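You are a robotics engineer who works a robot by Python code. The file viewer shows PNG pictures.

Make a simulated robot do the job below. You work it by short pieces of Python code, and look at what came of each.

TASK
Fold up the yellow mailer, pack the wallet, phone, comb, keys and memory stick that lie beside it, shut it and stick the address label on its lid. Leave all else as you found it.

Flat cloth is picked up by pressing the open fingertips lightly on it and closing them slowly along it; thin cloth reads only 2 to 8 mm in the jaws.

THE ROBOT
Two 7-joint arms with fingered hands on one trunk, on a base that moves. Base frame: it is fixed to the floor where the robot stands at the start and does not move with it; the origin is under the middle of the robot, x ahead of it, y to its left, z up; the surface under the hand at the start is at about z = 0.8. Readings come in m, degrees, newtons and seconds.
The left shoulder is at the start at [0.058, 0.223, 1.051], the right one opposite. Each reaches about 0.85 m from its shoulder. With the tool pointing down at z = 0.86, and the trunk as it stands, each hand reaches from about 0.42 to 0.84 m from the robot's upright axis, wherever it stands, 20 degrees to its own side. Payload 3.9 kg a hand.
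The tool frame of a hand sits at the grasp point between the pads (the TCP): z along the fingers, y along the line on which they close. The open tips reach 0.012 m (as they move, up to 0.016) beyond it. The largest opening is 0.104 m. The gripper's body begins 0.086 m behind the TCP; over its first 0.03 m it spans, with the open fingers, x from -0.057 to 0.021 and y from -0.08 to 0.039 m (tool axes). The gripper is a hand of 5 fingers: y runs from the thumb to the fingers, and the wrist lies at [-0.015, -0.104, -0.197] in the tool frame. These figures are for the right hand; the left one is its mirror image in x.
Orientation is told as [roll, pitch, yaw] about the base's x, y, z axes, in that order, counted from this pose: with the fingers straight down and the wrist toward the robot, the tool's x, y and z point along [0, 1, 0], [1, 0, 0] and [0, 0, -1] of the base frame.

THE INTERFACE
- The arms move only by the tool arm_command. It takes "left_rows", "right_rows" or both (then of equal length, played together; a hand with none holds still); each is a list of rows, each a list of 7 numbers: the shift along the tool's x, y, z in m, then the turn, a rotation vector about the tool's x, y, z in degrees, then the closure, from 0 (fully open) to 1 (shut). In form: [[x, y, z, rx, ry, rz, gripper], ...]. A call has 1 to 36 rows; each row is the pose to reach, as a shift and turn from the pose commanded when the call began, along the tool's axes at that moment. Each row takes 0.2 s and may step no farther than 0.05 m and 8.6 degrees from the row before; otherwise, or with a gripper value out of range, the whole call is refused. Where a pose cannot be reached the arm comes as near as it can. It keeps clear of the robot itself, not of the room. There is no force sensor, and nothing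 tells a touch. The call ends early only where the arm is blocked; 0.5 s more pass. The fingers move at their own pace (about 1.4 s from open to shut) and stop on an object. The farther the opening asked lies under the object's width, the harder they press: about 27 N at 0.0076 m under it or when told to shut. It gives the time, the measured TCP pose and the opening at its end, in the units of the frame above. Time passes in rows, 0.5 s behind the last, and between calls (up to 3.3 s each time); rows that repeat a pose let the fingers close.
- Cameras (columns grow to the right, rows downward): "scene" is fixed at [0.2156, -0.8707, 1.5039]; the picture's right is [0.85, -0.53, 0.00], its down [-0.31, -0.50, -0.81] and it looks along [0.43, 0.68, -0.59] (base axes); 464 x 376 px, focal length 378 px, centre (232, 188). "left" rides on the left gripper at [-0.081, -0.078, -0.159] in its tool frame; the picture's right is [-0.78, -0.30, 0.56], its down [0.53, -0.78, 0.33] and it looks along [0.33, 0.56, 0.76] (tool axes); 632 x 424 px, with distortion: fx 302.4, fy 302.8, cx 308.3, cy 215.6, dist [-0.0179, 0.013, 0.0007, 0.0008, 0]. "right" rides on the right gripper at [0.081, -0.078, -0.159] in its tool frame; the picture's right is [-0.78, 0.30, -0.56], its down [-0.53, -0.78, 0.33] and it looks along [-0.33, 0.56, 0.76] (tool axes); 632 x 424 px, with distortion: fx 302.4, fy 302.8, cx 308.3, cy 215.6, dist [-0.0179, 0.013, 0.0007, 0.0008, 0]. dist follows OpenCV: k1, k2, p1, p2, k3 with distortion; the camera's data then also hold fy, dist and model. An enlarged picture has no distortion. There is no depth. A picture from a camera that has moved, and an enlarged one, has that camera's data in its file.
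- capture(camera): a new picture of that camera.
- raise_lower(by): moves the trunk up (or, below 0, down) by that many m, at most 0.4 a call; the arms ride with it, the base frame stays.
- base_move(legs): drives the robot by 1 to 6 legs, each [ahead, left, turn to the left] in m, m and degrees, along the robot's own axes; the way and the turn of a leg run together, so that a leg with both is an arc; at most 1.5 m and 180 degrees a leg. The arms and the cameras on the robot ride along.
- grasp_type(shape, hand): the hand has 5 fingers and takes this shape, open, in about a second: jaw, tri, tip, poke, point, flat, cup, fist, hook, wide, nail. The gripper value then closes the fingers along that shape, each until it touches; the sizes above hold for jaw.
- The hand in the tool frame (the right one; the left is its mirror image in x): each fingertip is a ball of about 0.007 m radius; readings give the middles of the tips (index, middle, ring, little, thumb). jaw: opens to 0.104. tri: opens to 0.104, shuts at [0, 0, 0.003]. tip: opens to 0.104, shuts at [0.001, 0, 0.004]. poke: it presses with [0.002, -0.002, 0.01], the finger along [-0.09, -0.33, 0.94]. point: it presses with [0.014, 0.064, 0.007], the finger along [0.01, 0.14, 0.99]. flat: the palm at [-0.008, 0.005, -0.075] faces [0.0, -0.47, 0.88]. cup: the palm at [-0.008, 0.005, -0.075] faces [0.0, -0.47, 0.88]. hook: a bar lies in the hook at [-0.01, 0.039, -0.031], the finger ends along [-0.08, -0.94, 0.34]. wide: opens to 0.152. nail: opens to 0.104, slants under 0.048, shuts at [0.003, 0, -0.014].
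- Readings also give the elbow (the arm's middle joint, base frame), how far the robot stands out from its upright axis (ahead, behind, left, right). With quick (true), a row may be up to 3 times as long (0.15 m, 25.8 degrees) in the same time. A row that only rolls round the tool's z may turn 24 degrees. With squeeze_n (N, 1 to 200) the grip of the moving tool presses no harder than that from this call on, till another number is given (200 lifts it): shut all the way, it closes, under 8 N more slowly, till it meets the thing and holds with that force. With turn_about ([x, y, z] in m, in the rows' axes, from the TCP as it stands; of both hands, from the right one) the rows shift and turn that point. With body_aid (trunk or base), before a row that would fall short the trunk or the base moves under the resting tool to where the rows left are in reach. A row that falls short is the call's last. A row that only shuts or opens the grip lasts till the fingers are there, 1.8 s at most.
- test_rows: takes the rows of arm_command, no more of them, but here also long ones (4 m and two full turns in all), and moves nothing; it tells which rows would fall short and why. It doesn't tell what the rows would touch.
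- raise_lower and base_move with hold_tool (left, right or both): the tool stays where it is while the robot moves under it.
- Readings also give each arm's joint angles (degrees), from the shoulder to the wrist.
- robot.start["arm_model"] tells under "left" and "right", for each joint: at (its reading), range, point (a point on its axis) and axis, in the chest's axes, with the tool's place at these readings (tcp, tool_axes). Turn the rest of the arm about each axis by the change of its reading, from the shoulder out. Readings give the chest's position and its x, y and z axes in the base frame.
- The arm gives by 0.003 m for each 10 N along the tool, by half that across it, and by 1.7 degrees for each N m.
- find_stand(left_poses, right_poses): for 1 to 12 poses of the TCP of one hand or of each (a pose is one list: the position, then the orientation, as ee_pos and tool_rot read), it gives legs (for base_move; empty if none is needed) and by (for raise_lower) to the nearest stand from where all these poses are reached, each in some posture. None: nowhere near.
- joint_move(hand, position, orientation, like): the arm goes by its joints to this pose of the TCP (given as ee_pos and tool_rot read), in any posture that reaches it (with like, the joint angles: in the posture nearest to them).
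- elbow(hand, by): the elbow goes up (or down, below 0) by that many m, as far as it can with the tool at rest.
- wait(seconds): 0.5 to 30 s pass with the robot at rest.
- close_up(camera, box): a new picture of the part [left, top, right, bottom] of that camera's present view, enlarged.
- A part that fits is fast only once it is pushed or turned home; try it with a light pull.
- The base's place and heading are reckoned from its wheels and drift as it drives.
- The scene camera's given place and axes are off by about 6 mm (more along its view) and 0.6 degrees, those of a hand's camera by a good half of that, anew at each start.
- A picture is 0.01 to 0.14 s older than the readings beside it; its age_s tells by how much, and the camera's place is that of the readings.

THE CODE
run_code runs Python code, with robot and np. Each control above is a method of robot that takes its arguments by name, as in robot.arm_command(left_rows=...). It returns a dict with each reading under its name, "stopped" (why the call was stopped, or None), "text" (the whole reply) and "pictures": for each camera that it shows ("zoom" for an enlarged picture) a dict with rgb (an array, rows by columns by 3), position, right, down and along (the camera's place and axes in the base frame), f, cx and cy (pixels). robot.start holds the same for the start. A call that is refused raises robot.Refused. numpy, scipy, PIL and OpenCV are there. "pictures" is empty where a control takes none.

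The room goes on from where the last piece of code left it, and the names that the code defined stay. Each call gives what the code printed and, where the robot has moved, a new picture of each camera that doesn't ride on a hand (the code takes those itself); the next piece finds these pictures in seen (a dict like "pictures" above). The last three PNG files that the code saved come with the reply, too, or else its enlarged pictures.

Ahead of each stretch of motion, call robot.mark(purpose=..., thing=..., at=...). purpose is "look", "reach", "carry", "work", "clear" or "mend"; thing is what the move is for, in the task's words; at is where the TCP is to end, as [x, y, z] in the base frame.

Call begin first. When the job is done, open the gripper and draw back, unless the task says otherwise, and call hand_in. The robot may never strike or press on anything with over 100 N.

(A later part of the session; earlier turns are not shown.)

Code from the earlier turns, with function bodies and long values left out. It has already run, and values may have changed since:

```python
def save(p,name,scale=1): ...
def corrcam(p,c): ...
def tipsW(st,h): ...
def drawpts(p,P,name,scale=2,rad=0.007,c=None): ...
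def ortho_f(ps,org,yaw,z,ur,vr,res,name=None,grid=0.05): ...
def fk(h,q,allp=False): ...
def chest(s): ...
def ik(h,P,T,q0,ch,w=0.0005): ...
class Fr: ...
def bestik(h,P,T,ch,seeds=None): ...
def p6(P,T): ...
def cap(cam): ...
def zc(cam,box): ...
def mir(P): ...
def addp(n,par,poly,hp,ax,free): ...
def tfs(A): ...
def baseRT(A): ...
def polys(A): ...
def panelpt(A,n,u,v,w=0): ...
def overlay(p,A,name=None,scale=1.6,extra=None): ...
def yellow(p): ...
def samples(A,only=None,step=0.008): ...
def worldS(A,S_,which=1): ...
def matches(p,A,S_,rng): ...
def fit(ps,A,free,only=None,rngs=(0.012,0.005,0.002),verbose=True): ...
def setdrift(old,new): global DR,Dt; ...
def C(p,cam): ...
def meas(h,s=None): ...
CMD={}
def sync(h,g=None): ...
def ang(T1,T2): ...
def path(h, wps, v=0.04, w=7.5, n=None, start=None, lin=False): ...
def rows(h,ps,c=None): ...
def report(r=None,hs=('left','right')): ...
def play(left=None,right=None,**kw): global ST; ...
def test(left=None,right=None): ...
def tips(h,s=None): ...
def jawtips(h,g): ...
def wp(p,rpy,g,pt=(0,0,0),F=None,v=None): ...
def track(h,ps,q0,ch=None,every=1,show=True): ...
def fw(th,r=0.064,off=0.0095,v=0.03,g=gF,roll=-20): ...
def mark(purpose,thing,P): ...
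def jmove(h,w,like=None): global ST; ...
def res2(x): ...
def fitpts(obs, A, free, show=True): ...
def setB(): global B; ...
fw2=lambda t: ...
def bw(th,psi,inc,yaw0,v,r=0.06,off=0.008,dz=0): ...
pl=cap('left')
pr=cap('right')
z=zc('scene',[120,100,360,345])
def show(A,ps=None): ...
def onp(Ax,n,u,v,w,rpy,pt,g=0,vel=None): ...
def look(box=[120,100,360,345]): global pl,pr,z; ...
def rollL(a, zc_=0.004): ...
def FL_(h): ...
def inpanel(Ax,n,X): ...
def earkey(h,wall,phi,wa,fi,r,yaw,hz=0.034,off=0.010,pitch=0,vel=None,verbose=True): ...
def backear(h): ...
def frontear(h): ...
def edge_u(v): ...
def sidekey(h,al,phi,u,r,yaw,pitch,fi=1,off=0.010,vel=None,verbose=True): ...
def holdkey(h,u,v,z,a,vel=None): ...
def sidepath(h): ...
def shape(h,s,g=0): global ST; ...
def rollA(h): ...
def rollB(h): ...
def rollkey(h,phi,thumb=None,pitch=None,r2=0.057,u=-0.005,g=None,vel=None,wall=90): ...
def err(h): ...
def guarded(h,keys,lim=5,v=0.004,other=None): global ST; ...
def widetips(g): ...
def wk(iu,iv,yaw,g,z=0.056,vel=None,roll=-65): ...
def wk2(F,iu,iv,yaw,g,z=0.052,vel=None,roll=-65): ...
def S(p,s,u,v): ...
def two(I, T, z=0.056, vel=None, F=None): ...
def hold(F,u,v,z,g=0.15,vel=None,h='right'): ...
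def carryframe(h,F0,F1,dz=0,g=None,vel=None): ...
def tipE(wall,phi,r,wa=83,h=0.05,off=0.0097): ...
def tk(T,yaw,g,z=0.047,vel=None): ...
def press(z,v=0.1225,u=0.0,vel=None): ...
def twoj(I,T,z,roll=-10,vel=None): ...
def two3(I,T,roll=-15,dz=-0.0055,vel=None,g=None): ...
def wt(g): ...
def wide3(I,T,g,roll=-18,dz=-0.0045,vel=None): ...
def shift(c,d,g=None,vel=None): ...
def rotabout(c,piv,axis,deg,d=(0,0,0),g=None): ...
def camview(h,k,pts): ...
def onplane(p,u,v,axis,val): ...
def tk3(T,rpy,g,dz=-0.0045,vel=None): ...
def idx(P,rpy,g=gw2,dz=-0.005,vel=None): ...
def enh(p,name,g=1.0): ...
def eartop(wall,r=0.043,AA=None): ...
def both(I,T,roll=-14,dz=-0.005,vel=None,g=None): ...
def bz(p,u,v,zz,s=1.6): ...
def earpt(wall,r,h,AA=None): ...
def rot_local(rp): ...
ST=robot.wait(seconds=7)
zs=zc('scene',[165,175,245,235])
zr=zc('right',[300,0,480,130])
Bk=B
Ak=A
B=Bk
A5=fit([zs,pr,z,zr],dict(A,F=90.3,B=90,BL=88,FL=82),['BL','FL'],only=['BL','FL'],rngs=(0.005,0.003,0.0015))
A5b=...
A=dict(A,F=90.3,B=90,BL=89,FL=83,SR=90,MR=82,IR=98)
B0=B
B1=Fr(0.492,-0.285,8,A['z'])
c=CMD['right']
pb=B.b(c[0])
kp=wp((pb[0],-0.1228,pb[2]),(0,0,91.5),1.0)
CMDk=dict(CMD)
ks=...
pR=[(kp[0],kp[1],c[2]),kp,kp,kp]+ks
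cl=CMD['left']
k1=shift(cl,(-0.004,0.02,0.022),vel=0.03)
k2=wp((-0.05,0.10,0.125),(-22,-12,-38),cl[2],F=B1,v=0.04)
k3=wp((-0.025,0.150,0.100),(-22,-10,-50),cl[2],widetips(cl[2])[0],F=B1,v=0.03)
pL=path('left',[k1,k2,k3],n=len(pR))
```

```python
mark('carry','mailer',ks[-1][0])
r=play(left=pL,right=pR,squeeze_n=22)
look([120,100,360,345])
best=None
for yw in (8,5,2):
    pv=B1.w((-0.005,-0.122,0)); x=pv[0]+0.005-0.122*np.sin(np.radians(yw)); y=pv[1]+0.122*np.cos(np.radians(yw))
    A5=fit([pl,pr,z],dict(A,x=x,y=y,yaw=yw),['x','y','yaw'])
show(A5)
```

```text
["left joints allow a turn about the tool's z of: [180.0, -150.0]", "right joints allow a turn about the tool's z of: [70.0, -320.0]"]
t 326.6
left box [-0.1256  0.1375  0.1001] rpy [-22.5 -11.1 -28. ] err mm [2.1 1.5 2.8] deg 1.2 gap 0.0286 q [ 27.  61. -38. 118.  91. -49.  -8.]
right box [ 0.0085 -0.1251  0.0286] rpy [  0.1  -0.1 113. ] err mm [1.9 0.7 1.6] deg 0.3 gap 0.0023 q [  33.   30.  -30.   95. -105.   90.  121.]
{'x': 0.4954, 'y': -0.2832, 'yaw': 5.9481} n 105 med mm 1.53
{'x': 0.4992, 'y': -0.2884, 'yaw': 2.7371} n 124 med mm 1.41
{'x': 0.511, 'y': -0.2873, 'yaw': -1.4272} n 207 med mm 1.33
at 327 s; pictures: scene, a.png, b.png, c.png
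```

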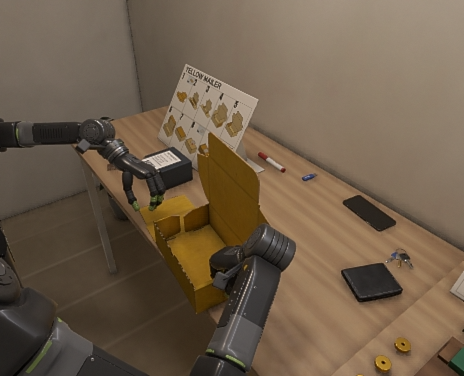

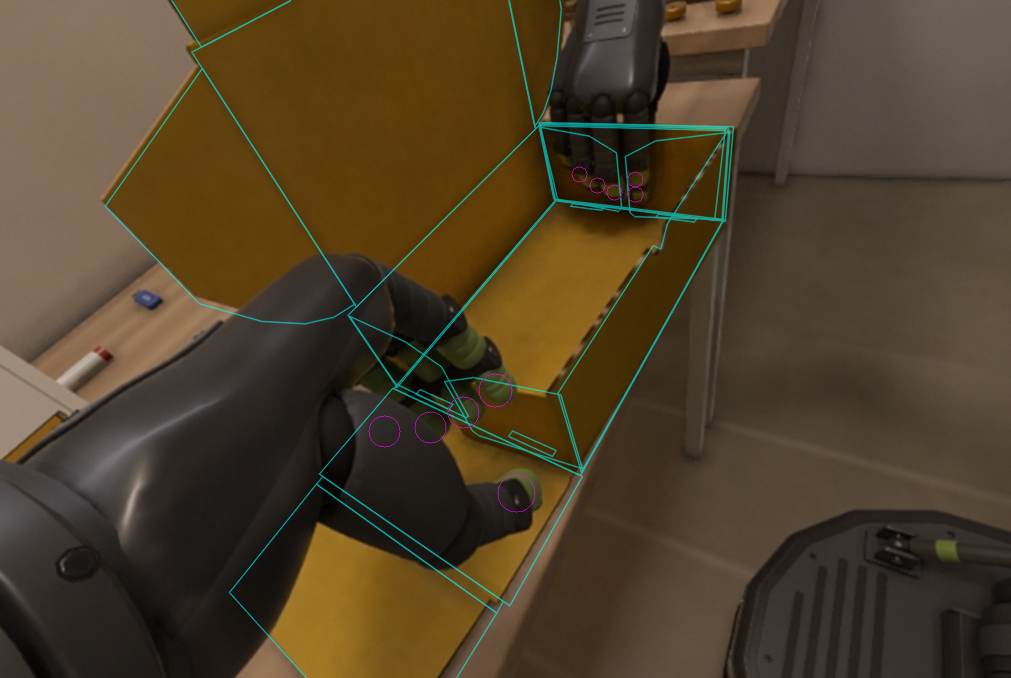

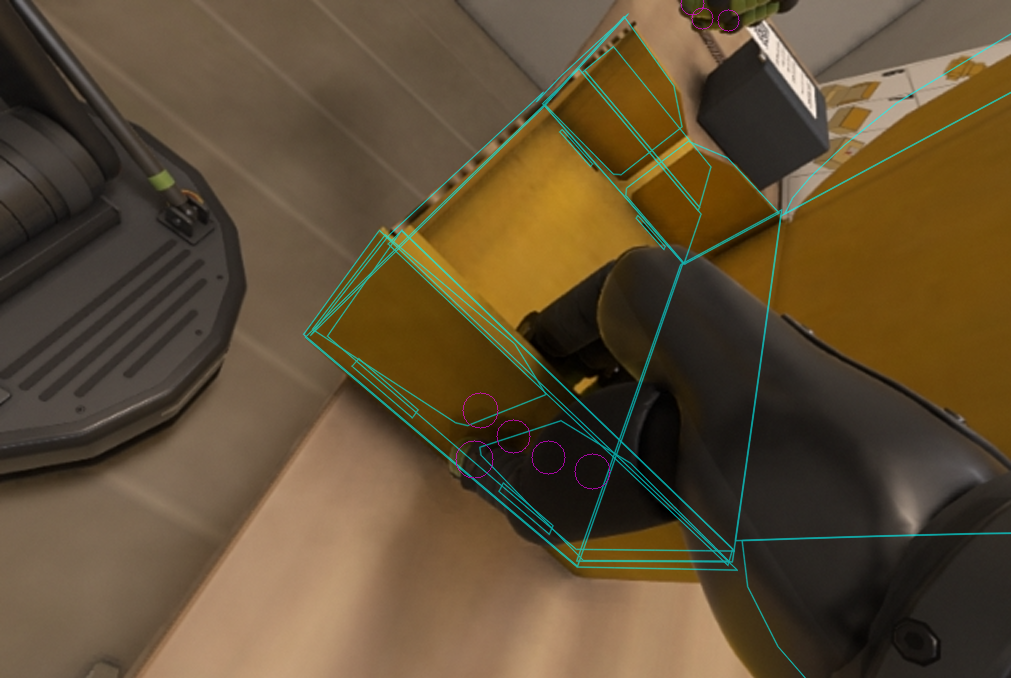

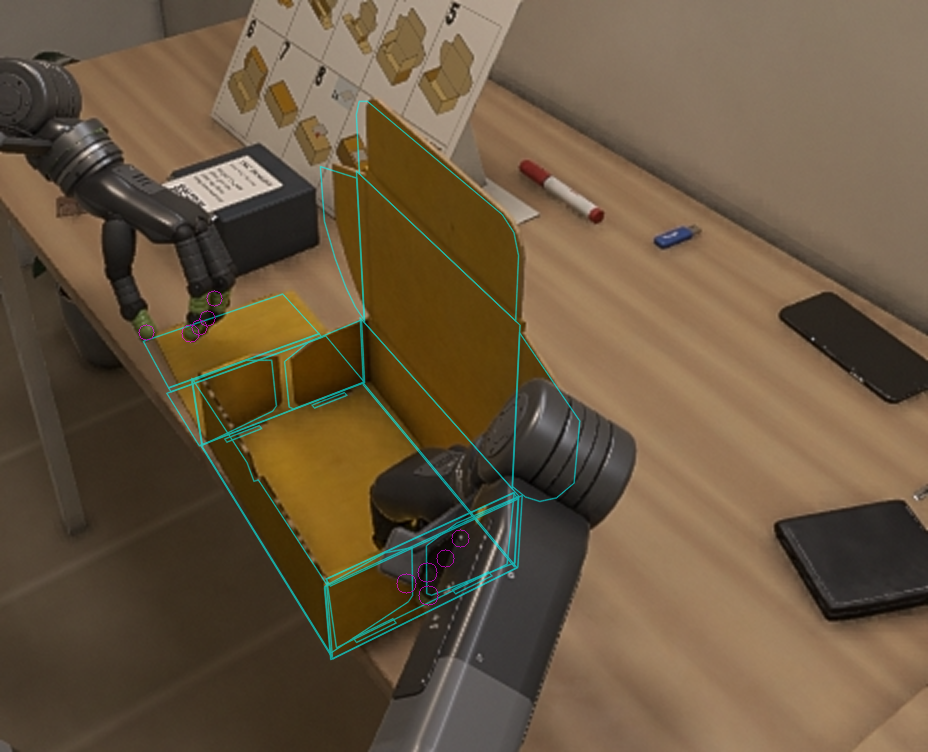

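```python
A5=fit([pl,pr,z],dict(A5,yaw=-3,x=0.515),['x','y','yaw']); A5=fit([pl,pr,z],A5,['x','y','yaw','F','B'])
A=A5; setB(); report(); print(B.b(tips('right')))
zl=zc('left',[335,70,465,150]); enh(zl,'a.png',0.8)
zb=zc('right',[215,125,295,185]); save(zb,'b.png')
overlay(z,A,'c.png',2)
```

```text
{'x': 0.515, 'y': -0.2876, 'yaw': -2.941} n 314 med mm 0.88
{'x': 0.5142, 'y': -0.2875, 'yaw': -3.0554, 'F': 89.5973, 'B': 89.6737} n 319 med mm 0.74
left box [-0.085   0.1631  0.1001] rpy [-22.5 -11.1 -38.7] err mm [2.3 1.1 2.8] deg 1.2 gap 0.0286 q [ 27.  61. -38. 118.  91. -49.  -8.]
right box [-0.0023 -0.12    0.0286] rpy [  0.1  -0.1 102.3] err mm [2.  0.3 1.6] deg 0.3 gap 0.0023 q [  33.   30.  -30.   95. -105.   90.  121.]
[[-0.0104 -0.112   0.0243]
 [ 0.0075 -0.1106  0.0245]
 [ 0.023  -0.1098  0.0301]
 [ 0.0378 -0.1072  0.0405]
 [-0.0023 -0.1304  0.0258]]
at 327 s; pictures: a.png, b.png, c.png
```

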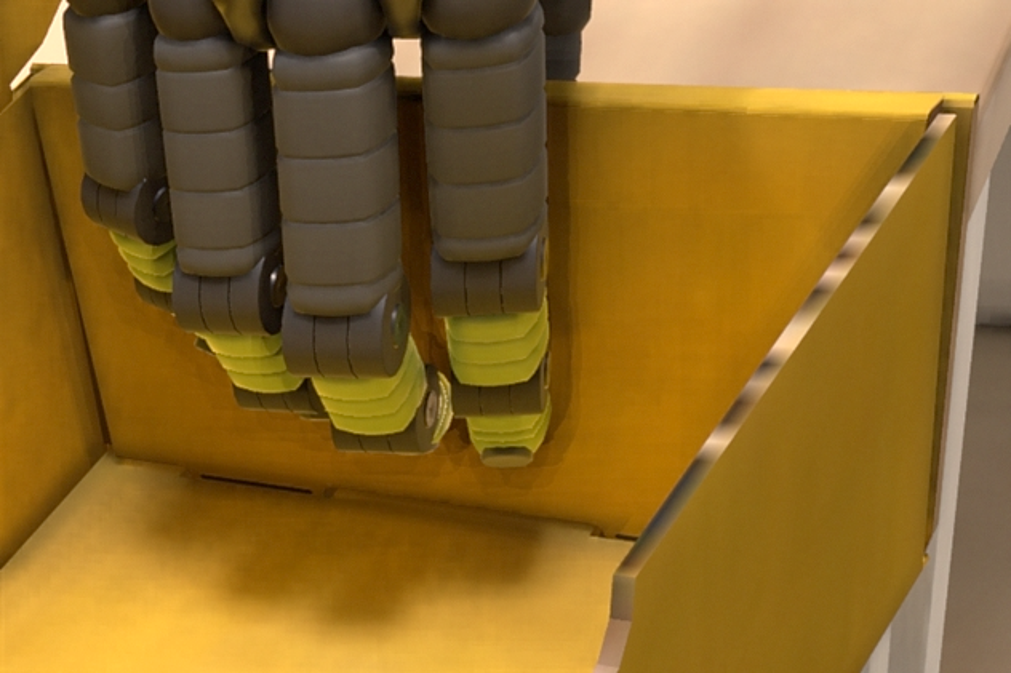

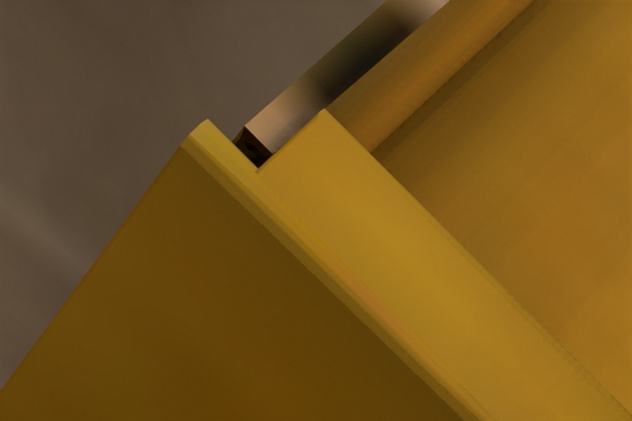

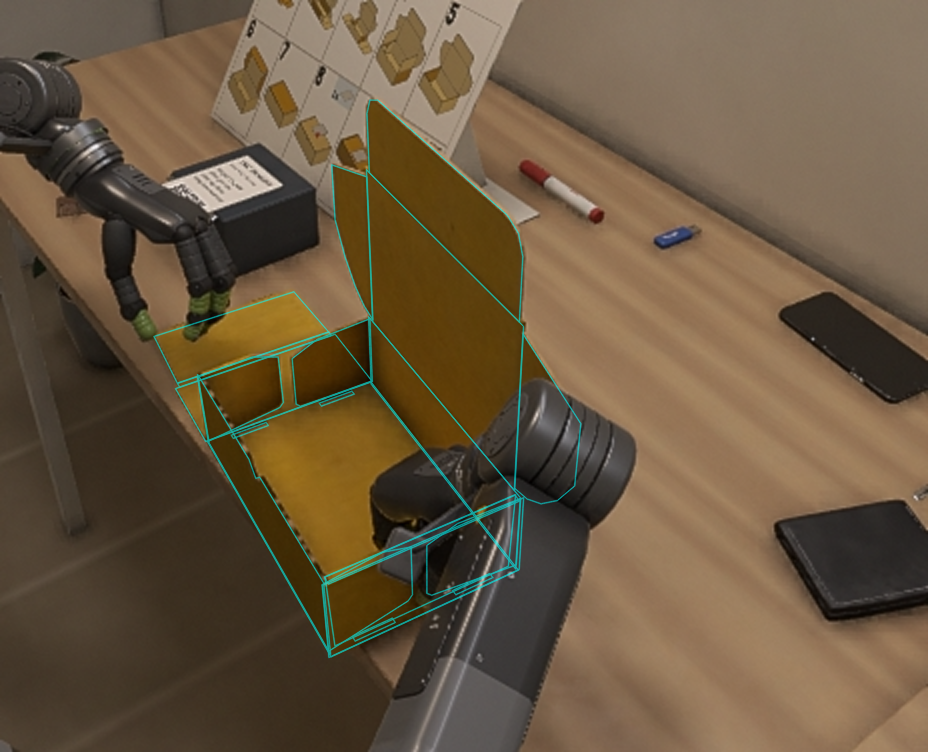

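```python
zl=zc('left',[350,118,390,140]); enh(zl,'a.png',0.8)
zl=zc('left',[400,125,430,147]); enh(zl,'b.png',0.8)
c=CMD['right']
k=rotabout(c,c[0],(0,0,1),11.5,d=(0,0,0.0005))
mark('carry','mailer',k[0])
r=play(right=path('right',[k],w=2.9))
look()
pv=B.w((-0.003,-0.121,0))
for yw in (8,5):
    x=pv[0]+0.003-0.121*np.sin(np.radians(yw)); y=pv[1]+0.121*np.cos(np.radians(yw))
    A5=fit([pl,pr,z],dict(A,x=x,y=y,yaw=yw),['x','y','yaw'])
overlay(z,A5,'c.png',2)
```

```text
["right joints allow a turn about the tool's z of: [80.0, -310.0]"]
t 328.1
left box [-0.0851  0.1634  0.1   ] rpy [-22.5 -11.1 -38.7] err mm [2.2 1.4 2.7] deg 1.2 gap 0.0286 q [ 27.  61. -38. 118.  91. -49.  -8.]
right box [-0.0045 -0.1196  0.0288] rpy [  0.3  -0.3 113.7] err mm [-0.2  0.7  1.3] deg 0.6 gap 0.0023 q [  37.   29.  -33.   90. -102.   95.  111.]
{'x': 0.48, 'y': -0.2884, 'yaw': 13.271} n 329 med mm 0.88
{'x': 0.4961, 'y': -0.2858, 'yaw': 4.8926} n 95 med mm 0.66
at 328 s; pictures: scene, a.png, b.png, c.png
```

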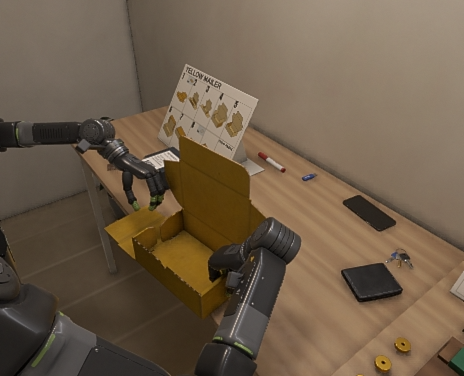

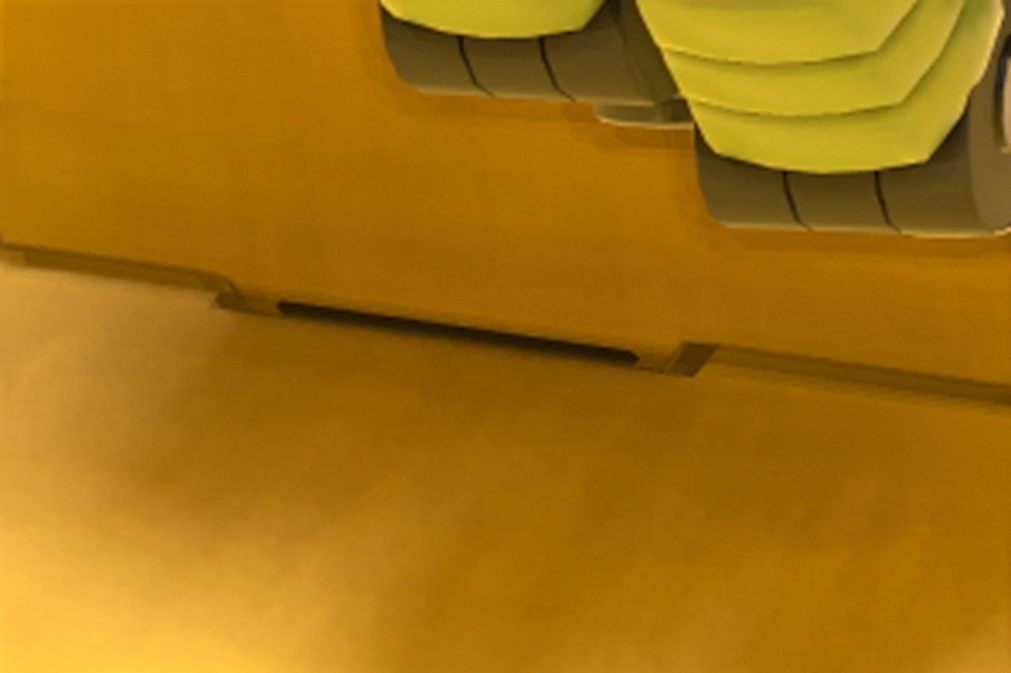

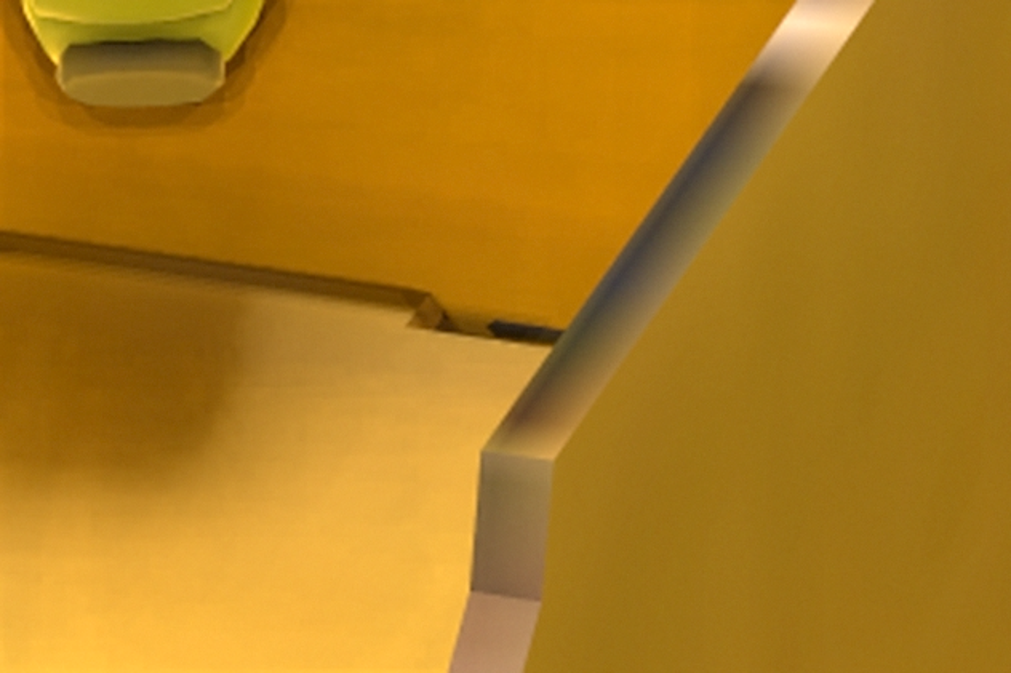

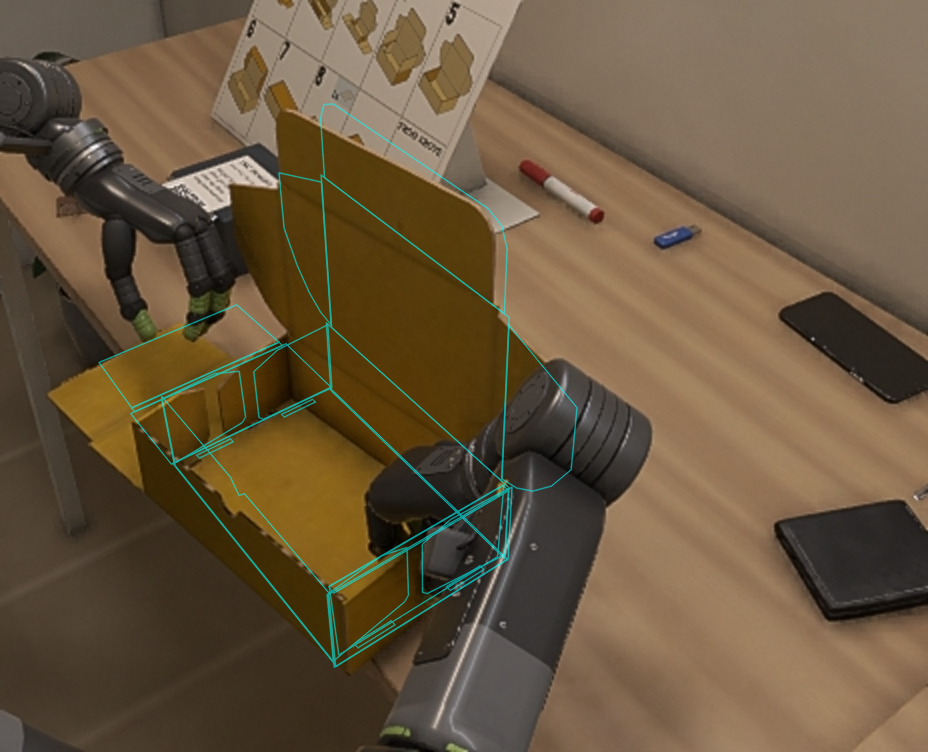

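```python
A5=fit([pl,pr,z],dict(A,x=0.48,y=-0.2884,yaw=13.3),['x','y','yaw']); A5=fit([pl,pr,z],A5,['x','y','yaw','F','B','BL','FL'])
A=A5; setB(); report(); print([round(edge_u(v),3) for v in (-0.125,0,0.125,0.2,0.29)]); print(B.b(tips('left')))
show(A)
cl=CMD['left']; gl=cl[2]; ti=widetips(gl)[0]
e1=wp((-0.024,0.152,0.075),(-22,-10,-52),gl,ti,v=0.025); e2=wp((-0.024,0.140,0.047),(-22,-10,-52),gl,ti,v=0.02); e3=wp((-0.024,0.098,0.045),(-22,-10,-52),gl,ti,v=0.014)
sp=sidepath('left'); k0=sp[0]
pre=(k0[0]-B.R@np.array([0.03*np.cos(np.radians(42)),-0.03*np.sin(np.radians(42)),0.002]),k0[1],gl)
e4=wp((-0.045,0.160,0.050),(-18,-12,-50),gl,ti,v=0.03); e5=wp((-0.150,0.235,0.020),(-6,-18,-44),gl,v=0.045)
pL=path('left',[e1,e2,e3])+path('left',[e4,e5,pre+(0.045,)],start=e3[:3])
test(left=pL); qs=track('left',pL,ST['left_joint angles'],every=4)
pS=path('left',[k0]+sp[1:],start=pre); test(left=pL[-3:]+pS); track('left',pS,qs[-1],every=4); print(pre[0])
```

```text
{'x': 0.4799, 'y': -0.2884, 'yaw': 13.3013} n 309 med mm 0.81
{'x': 0.48, 'y': -0.2888, 'yaw': 13.3017, 'F': 91.4216, 'B': 89.8487, 'BL': 88.7593, 'FL': 78.9927} n 318 med mm 0.76
left box [-0.0021  0.1742  0.1   ] rpy [-22.5 -11.1 -55.1] err mm [2.5 0.7 2.7] deg 1.2 gap 0.0286 q [ 27.  61. -38. 118.  91. -49.  -8.]
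right box [-0.0045 -0.1201  0.0288] rpy [ 0.3 -0.3 97.3] err mm [-0.   0.7  1.3] deg 0.6 gap 0.0023 q [  37.   29.  -33.   90. -102.   95.  111.]
[np.float64(-0.058), np.float64(-0.037), np.float64(-0.016), np.float64(-0.003), np.float64(0.012)]
[[ 0.0041  0.153   0.1028]
 [ 0.0179  0.1615  0.0961]
 [ 0.0319  0.1698  0.0932]
 [ 0.0477  0.1796  0.1005]
 [-0.0153  0.1907  0.0936]]
14 rows: every row is in reach
left fingertips at the last pose, as now bent (base frame): [[0.272, -0.083, 0.734], [0.28, -0.068, 0.734], [0.287, -0.052, 0.737], [0.292, -0.039, 0.75], [0.239, -0.058, 0.72]]
0 [ 23.  63. -39. 122.  84. -45.  -2.] err 0.000 0.0 margin 22 elbow [-0.23  0.57  0.24] wrist [-0.04  0.33  0.24]
4 [ 22.  54. -43. 120.  72. -44.   3.] err 0.000 0.0 margin 24 elbow [-0.22  0.54  0.2 ] wrist [-0.04  0.29  0.2 ]
8 [  7.  69. -37. 131.  61. -30.  11.] err 0.000 0.0 margin 13 elbow [-0.27  0.59  0.26] wrist [-0.11  0.34  0.2 ]
12 [-55.  51.  -3. 134.  17. -12.  11.] err 0.000 0.0 margin 10 elbow [-0.46  0.58  0.25] wrist [-0.27  0.38  0.12]
13 [-52.  47.  -7. 125.  14.  -5.   8.] err 0.000 0.0 margin 14 elbow [-0.48  0.56  0.23] wrist [-0.28  0.39  0.08]
16 rows: every row is in reach
left fingertips at the last pose, as now bent (base frame): [[0.42, -0.103, 0.886], [0.437, -0.099, 0.886], [0.453, -0.095, 0.889], [0.467, -0.09, 0.902], [0.417, -0.061, 0.875]]
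0 [-50.  46.  -9. 125.  14.  -7.   7.] err 0.000 0.0 margin 16 elbow [-0.47  0.56  0.23] wrist [-0.28  0.38  0.08]
4 [-46.  45. -11. 125.  14. -10.   8.] err 0.000 0.0 margin 19 elbow [-0.46  0.55  0.21] wrist [-0.26  0.37  0.08]
8 [  0.  87. -45. 122. -35.  10.  85.] err 0.000 0.0 margin 22 elbow [-0.28  0.62  0.35] wrist [-0.12  0.44  0.16]
12 [ 34.  67. -48. 113. -70.  51. 121.] err 0.000 0.0 margin 31 elbow [-0.21  0.58  0.27] wrist [0.   0.37 0.24]
[ 0.254  -0.0658  0.7293]
at 328 s; pictures: scene, a.png, b.png, c.png
```

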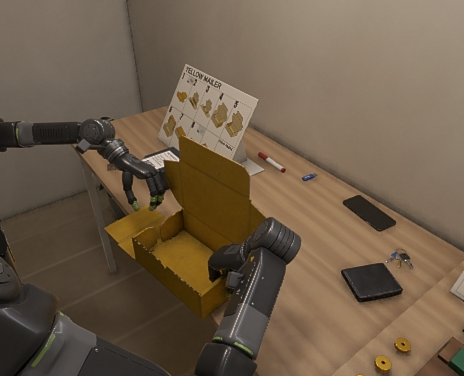

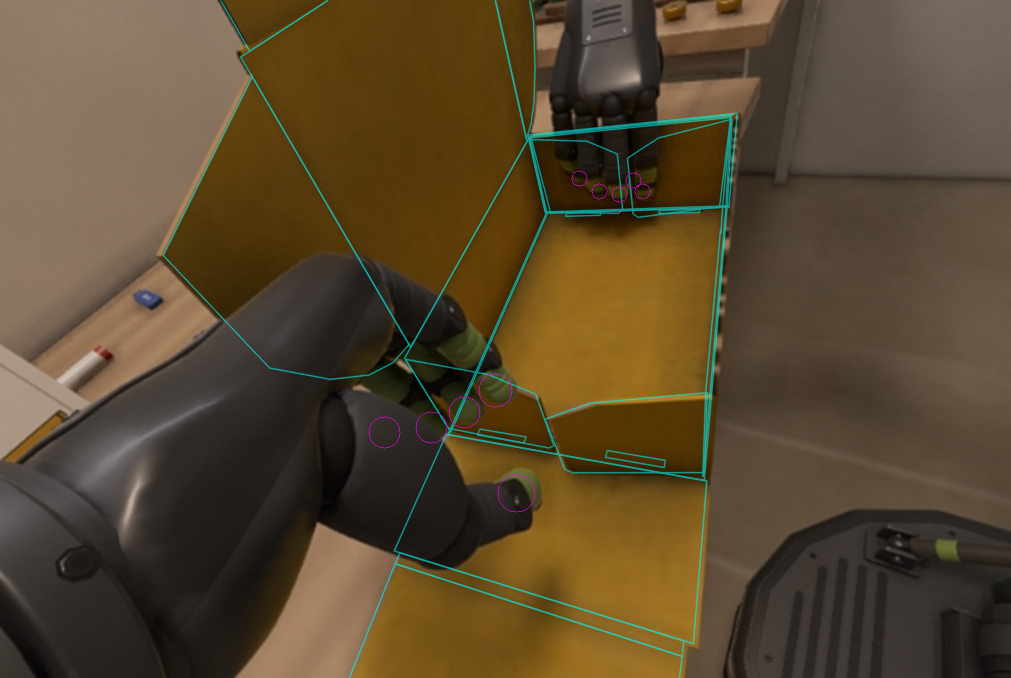

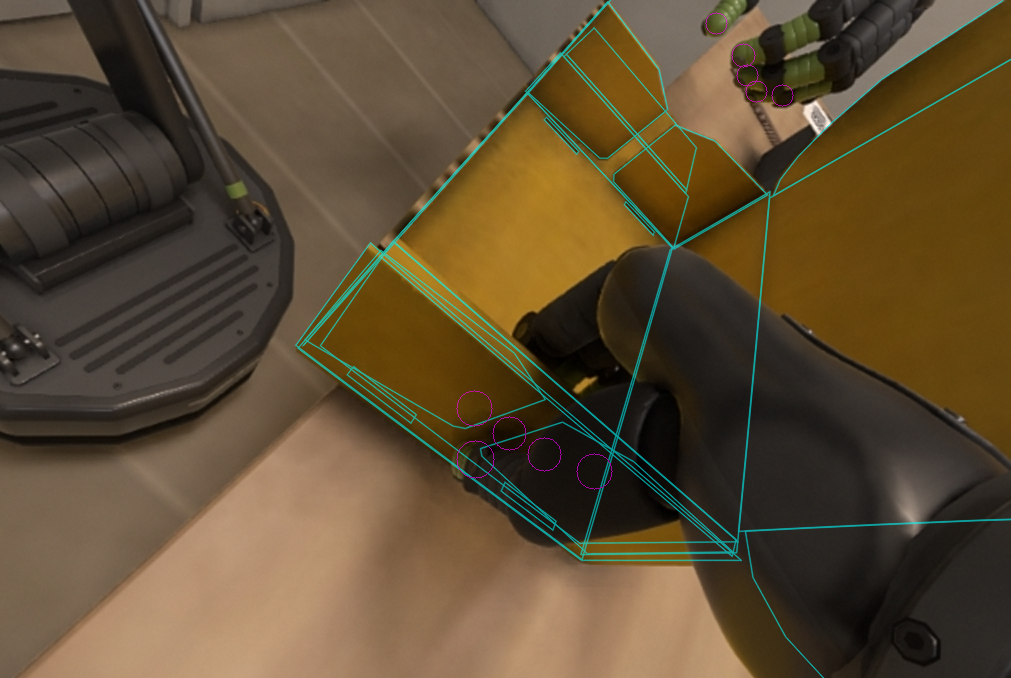

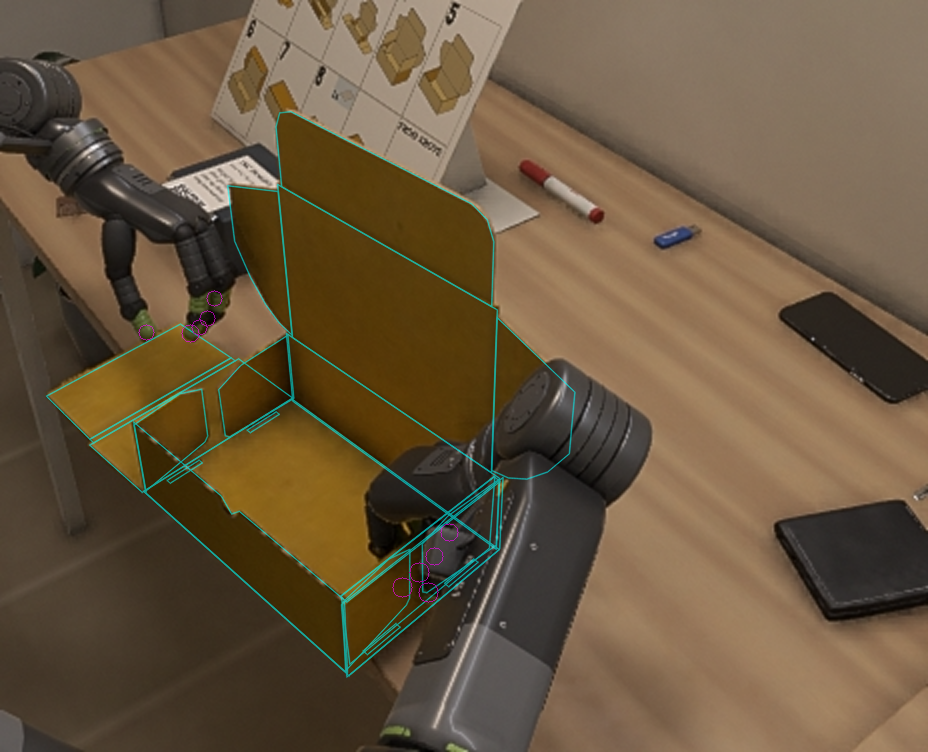

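```python
c=CMD['right']; pb=B.b(c[0])
p1=path('left',[e1,e2,e3]); p2=path('left',[e4,e5,pre+(0.04,)],start=e3[:3])
o=wp((pb[0],-0.1222,pb[2]),(0,0,94),0.76)
r1=wp((pb[0]+0.002,-0.1215,0.085),(0,0,91),0.76,v=0.03); r2=wp((0.003,-0.10,0.108),(0,0,90),0.76,v=0.03); r3=wp((0.005,-0.04,0.085),(0,0,90),0.76,v=0.04)
r4=hold(B,0.005,-0.03,0.016,g=0.76,vel=0.035); r5=hold(B,0.005,-0.03,0.0,g=0.76,vel=0.006)
pR2=[o,o]+path('right',[r1,r2,r3,r4,r5],start=o)
for k in pR2: print(np.round(B.b(k[0]),3),end=' ')
mark('work','mailer front left ear',e3[0])
r=play(left=p1,right=[c])
zs=zc('scene',[150,200,250,290]); save(zs,'a.png')
mark('reach','mailer left side wall',pre[0])
r=play(left=p2,right=pR2,squeeze_n=200)
look(); A5=fit([pr,z],dict(A,FL=88),['x','y','yaw','F','B','BL','FL']); overlay(pr,A5,'b.png'); overlay(z,A5,'c.png',2)
```

```text
[-0.004 -0.122  0.027] [-0.004 -0.122  0.027] [-0.003 -0.122  0.058] [-0.003 -0.122  0.083] [ 0.002 -0.106  0.106] [ 0.005 -0.073  0.102] [ 0.005 -0.04   0.085] [ 0.005 -0.033  0.052] [ 0.005 -0.03   0.02 ] [ 0.005 -0.03   0.011] [ 0.005 -0.03   0.005] [ 0.005 -0.03   0.003] ["left joints allow a turn about the tool's z of: [190.0, -140.0]", "right joints allow a turn about the tool's z of: [80.0, -310.0]"]
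t 329.7
left box [-0.0284  0.1178  0.0477] rpy [-22.2 -10.9 -52.1] err mm [ 2.9 -0.6  5.4] deg 0.9 gap 0.0286 q [ 24.  53. -45. 120.  69. -44.   6.]
right box [-0.0046 -0.1215  0.0266] rpy [ 0.3 -0.2 97.3] err mm [-0.2 -0.7 -0.9] deg 0.5 gap 0.0023 q [  37.   29.  -33.   90. -102.   95.  111.]
["left joints allow a turn about the tool's z of: [250.0, -80.0]", "right joints allow a turn about the tool's z of: [60.0, -330.0]"]
t 333.4
left box [-0.1653  0.2664 -0.0713] rpy [ -0.5 -20.8 -41.8] err mm [ 3.4 -2.7  3. ] deg 0.9 gap 0.029 q [-51.  50. -10. 124. -22.  -4.  46.]
right box [ 0.0069 -0.0288  0.0111] rpy [-0.2  0.1 89.8] err mm [1.9 1.2 8.1] deg 0.3 gap 0.027 q [  36.   19.  -38.   91. -112.   87.  123.]
{'x': 0.4795, 'y': -0.2906, 'yaw': 13.4098, 'F': 90.8475, 'B': 89.7533, 'BL': 85.0499, 'FL': 81.7597} n 242 med mm 0.60
at 333 s; pictures: scene, a.png, b.png, c.png
```

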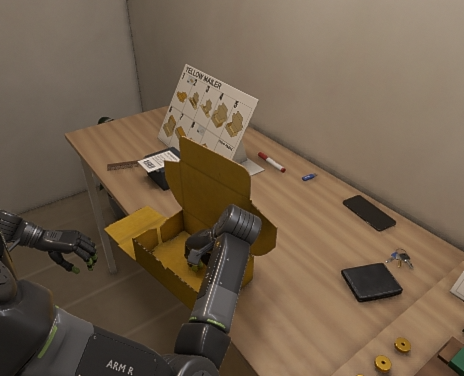

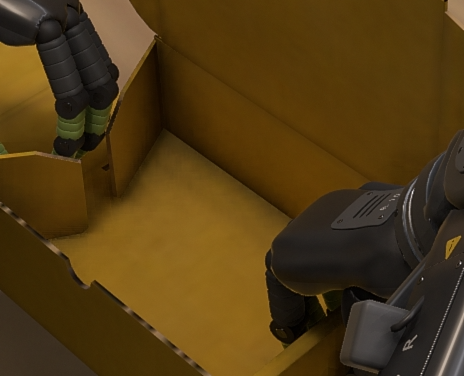

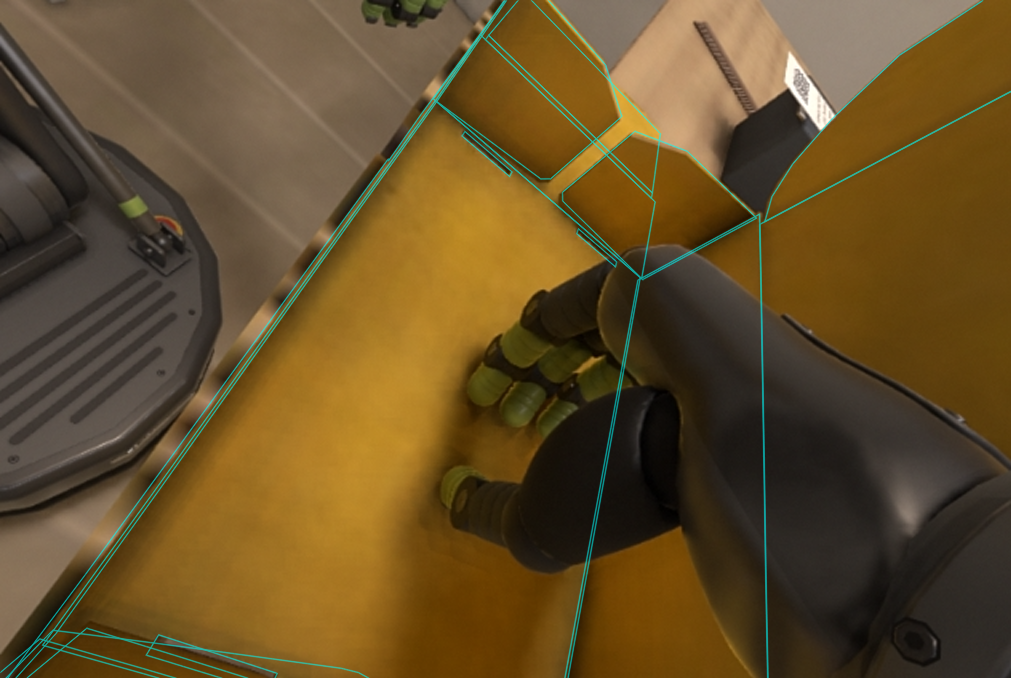

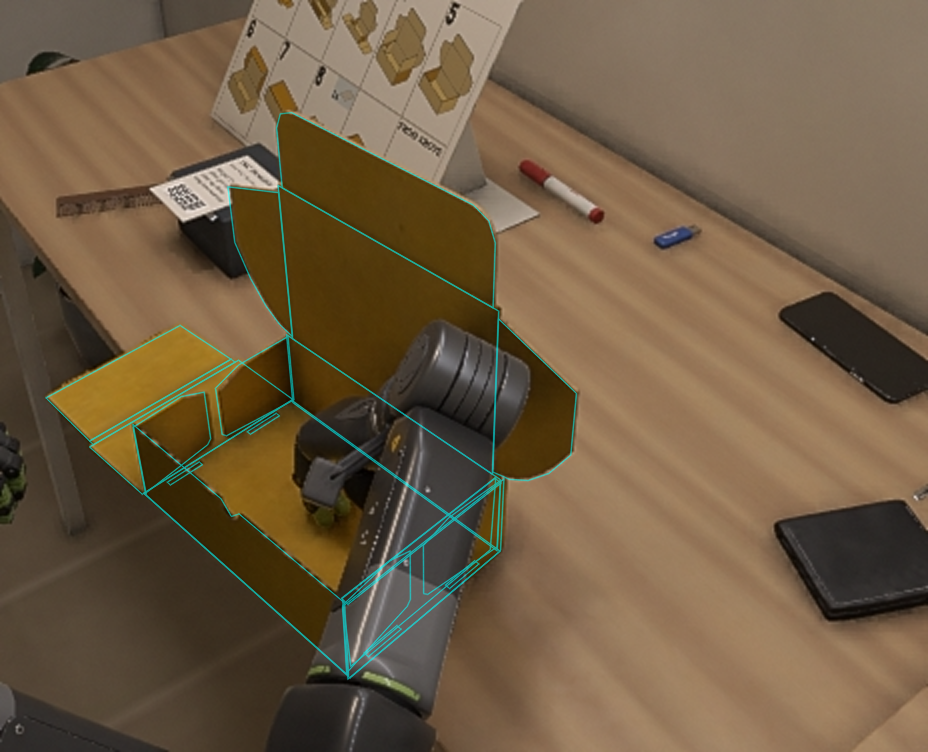

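```python
A=A5; setB()
shape('left','flat')
print(B.b(tips('left')))
sp=sidepath('left')
dz=np.array([0,0,-0.003])
sp=[(k[0]+dz,)+k[1:] for k in sp]
mark('work','mailer left side wall',sp[2][0])
pa=path('left',[sp[0],sp[1]+(0.012,),sp[2]+(0.018,)])
r=play(left=pa,right=[CMD['right']])
print(B.b(tips('left')))
look(); A5=fit([pr,z,pl],dict(A,SL=25,ML=3,IL=3),['x','y','yaw','SL','F','B']); show(A5)
```

```text
t 334.4 None [[-0.0114, 0.0931, -0.0214], [0.011, 0.1031, -0.017], [0.0335, 0.0948, -0.02], [0.0549, 0.0711, -0.0309], [-0.0457, 0.0537, -0.0459]]
[[-0.1124  0.2072 -0.0177]
 [-0.0893  0.2165 -0.0184]
 [-0.0807  0.2391 -0.0187]
 [-0.0857  0.2725 -0.0172]
 [-0.1691  0.2123 -0.0086]]
["left joints allow a turn about the tool's z of: [240.0, -120.0]", "right joints allow a turn about the tool's z of: [60.0, -330.0]"]
t 336.3
left box [-0.1146  0.2722 -0.0268] rpy [ -0.2 -19.6 -51.8] err mm [ 0.8 -1.4  2.4] deg 0.6 gap 0.0959 q [-41.  71. -13. 127. -11.  -5.  51.]
right box [ 0.0075 -0.0266  0.0118] rpy [-0.3 -0.2 89.9] err mm [1.6 1.7 8.8] deg 0.4 gap 0.0238 q [  36.   19.  -38.   91. -112.   87.  123.]
[[-0.0734  0.2014  0.0267]
 [-0.0478  0.2049  0.0281]
 [-0.0376  0.2256  0.0288]
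 [-0.034   0.2601  0.033 ]
 [-0.1224  0.2177  0.037 ]]
{'x': 0.482, 'y': -0.2903, 'yaw': 13.6108, 'SL': 25.0169, 'F': 82.575, 'B': 89.896} n 285 med mm 0.84
at 336 s; pictures: scene, a.png, b.png, c.png
```

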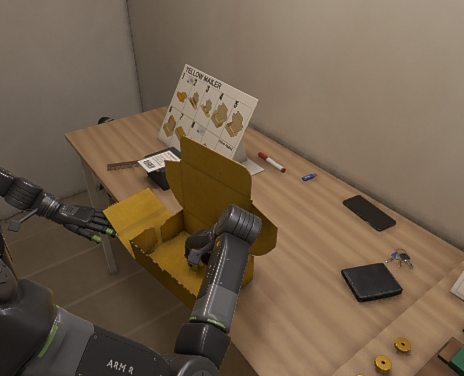

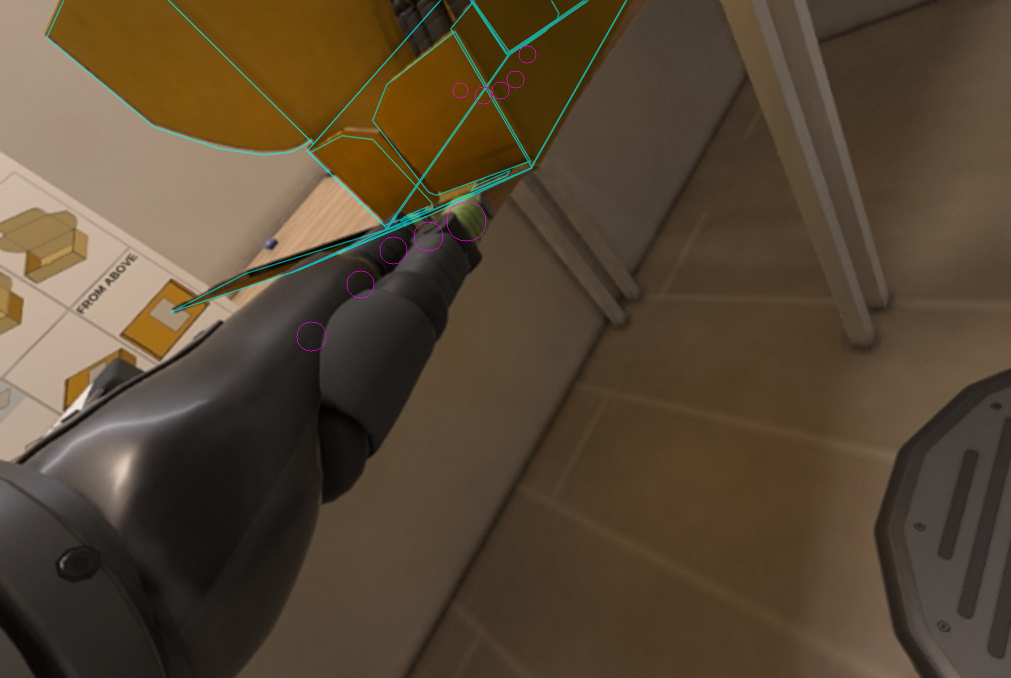

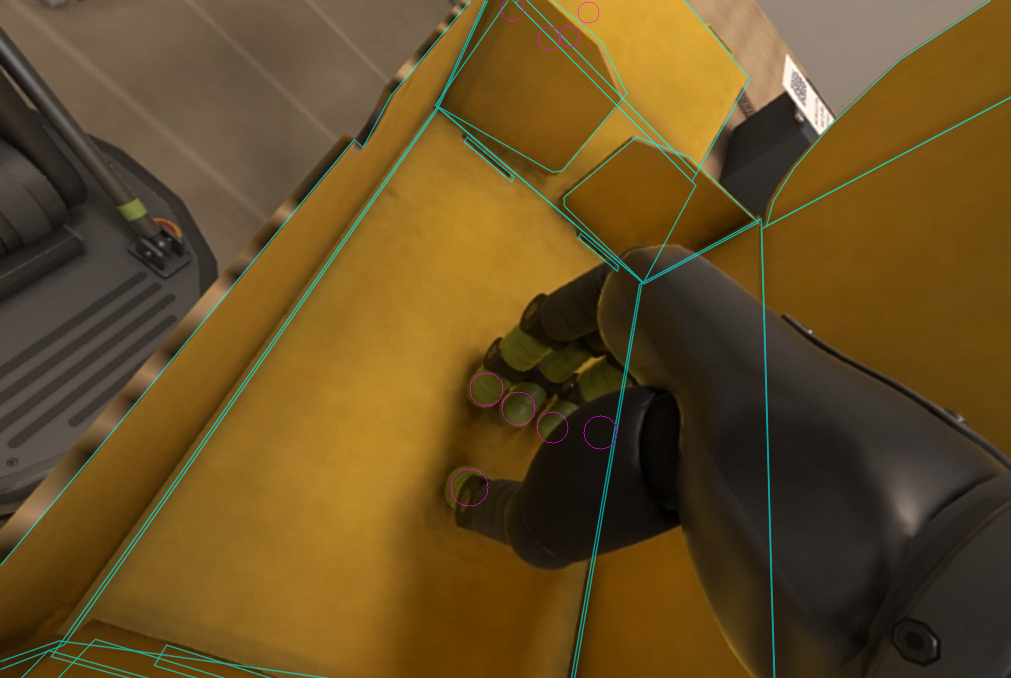

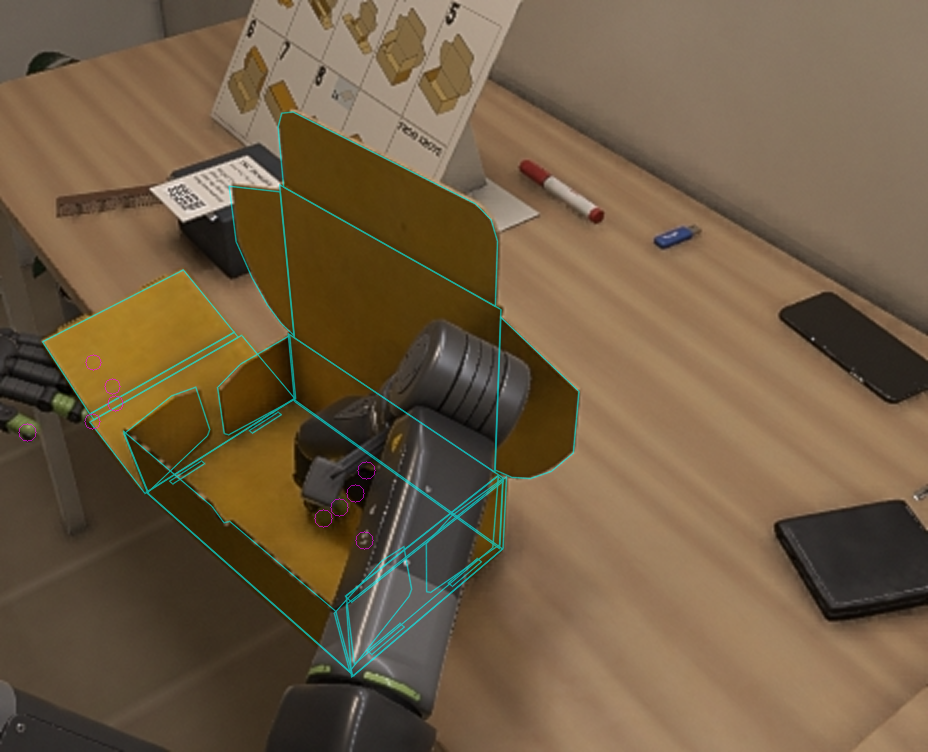

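```python
A=A5; setB()
zb=zc('right',[30,375,190,424]); enh(zb,'a.png',0.8)
zs=zc('scene',[200,285,250,325]); enh(zs,'b.png',0.8)
zs2=zc('scene',[232,240,275,285]); enh(zs2,'c.png',0.8)
```

```text
at 336 s; pictures: a.png, b.png, c.png
```

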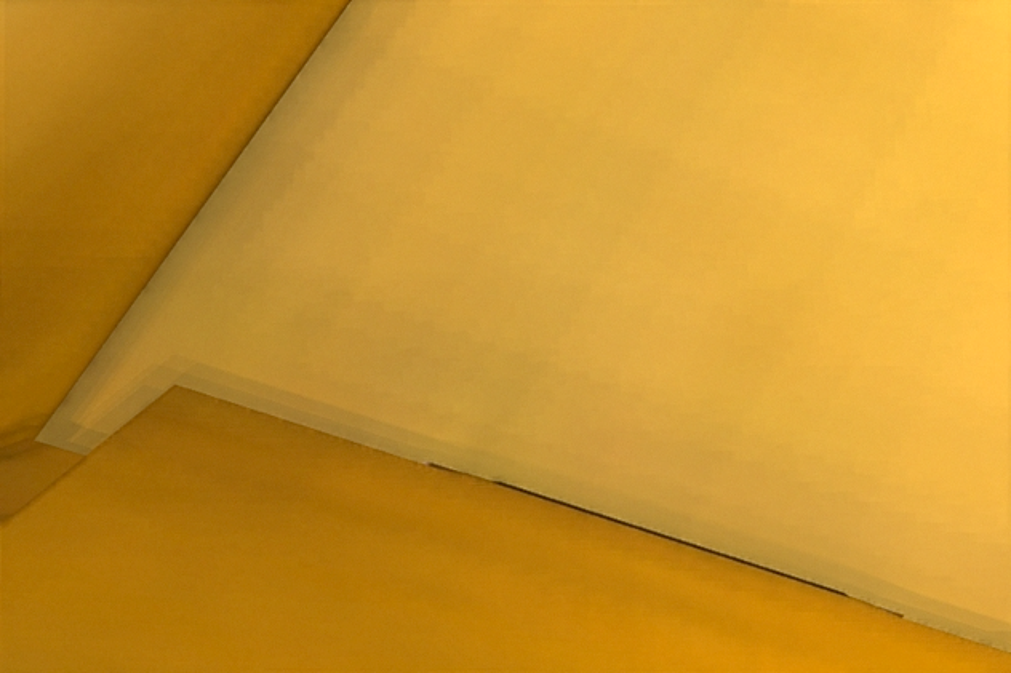

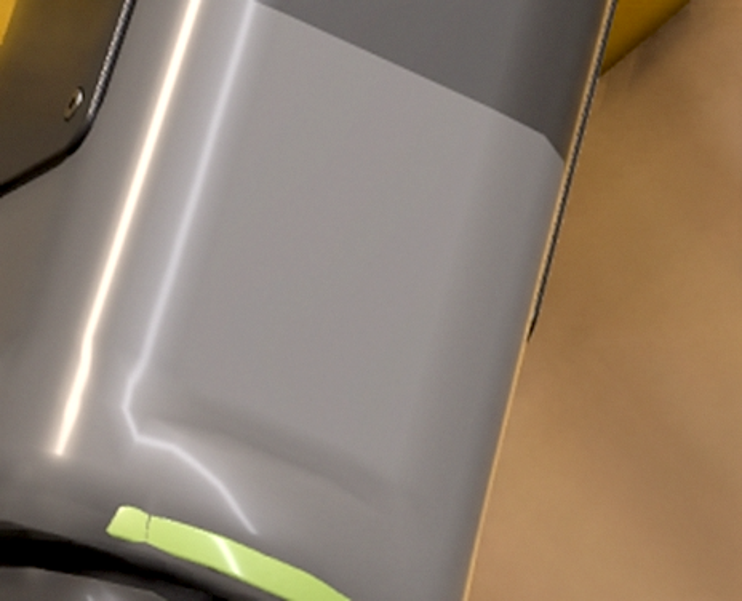

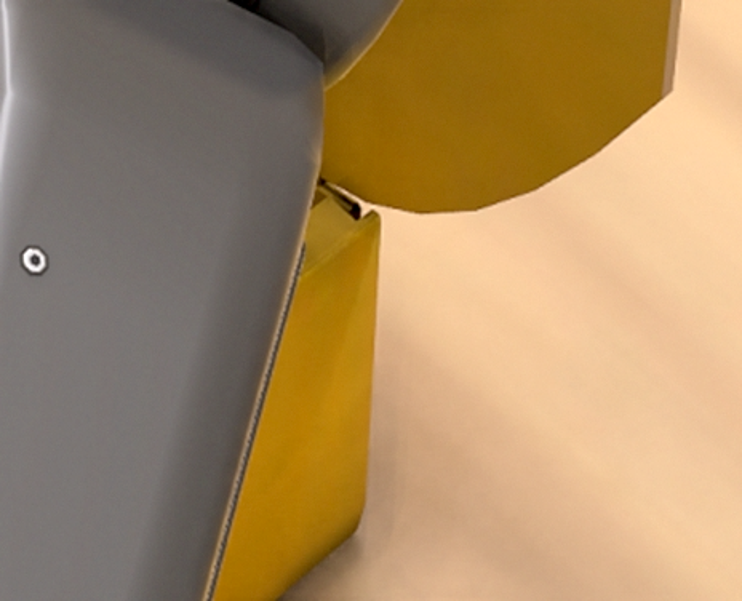

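```python
sp=sidepath('left'); sp=[(k[0]+dz,)+k[1:] for k in sp]
pa=path('left',[sp[3]+(0.03,),sp[4]+(0.03,),sp[5]+(0.025,)])
mark('work','mailer left side wall',sp[5][0])
r=play(left=pa,right=[CMD['right']])
print(B.b(tips('left')))
look(); A5=fit([pr,z,pl],dict(A,SL=88,ML=10,IL=10,FL=90,BL=90),['x','y','yaw','SL','F','B','ML','IL']); show(A5)
```

```text
["left joints allow a turn about the tool's z of: [310.0, -30.0]", "right joints allow a turn about the tool's z of: [60.0, -330.0]"]
t 339.3
left box [-0.0085  0.2155  0.0795] rpy [  0.4 -16.2 -90. ] err mm [1.8 0.1 4.8] deg 1.3 gap 0.0 q [ 35.  68. -50. 113. -68.  49. 119.]
right box [ 0.0057 -0.0282  0.0107] rpy [-0.2 -0.3 89.8] err mm [ 2.4 -0.1  7.7] deg 0.4 gap 0.0271 q [  36.   19.  -38.   91. -112.   87.  123.]
[[-0.0209  0.1299  0.129 ]
 [ 0.0021  0.1182  0.1288]
 [ 0.0229  0.1282  0.1303]
 [ 0.0469  0.1528  0.1362]
 [-0.0489  0.1735  0.1405]]
{'x': 0.4824, 'y': -0.2904, 'yaw': 12.91, 'SL': 90.4322, 'F': 80.5231, 'B': 89.8619, 'ML': -6.747, 'IL': 25.2082} n 260 med mm 0.74
at 339 s; pictures: scene, a.png, b.png, c.png
```

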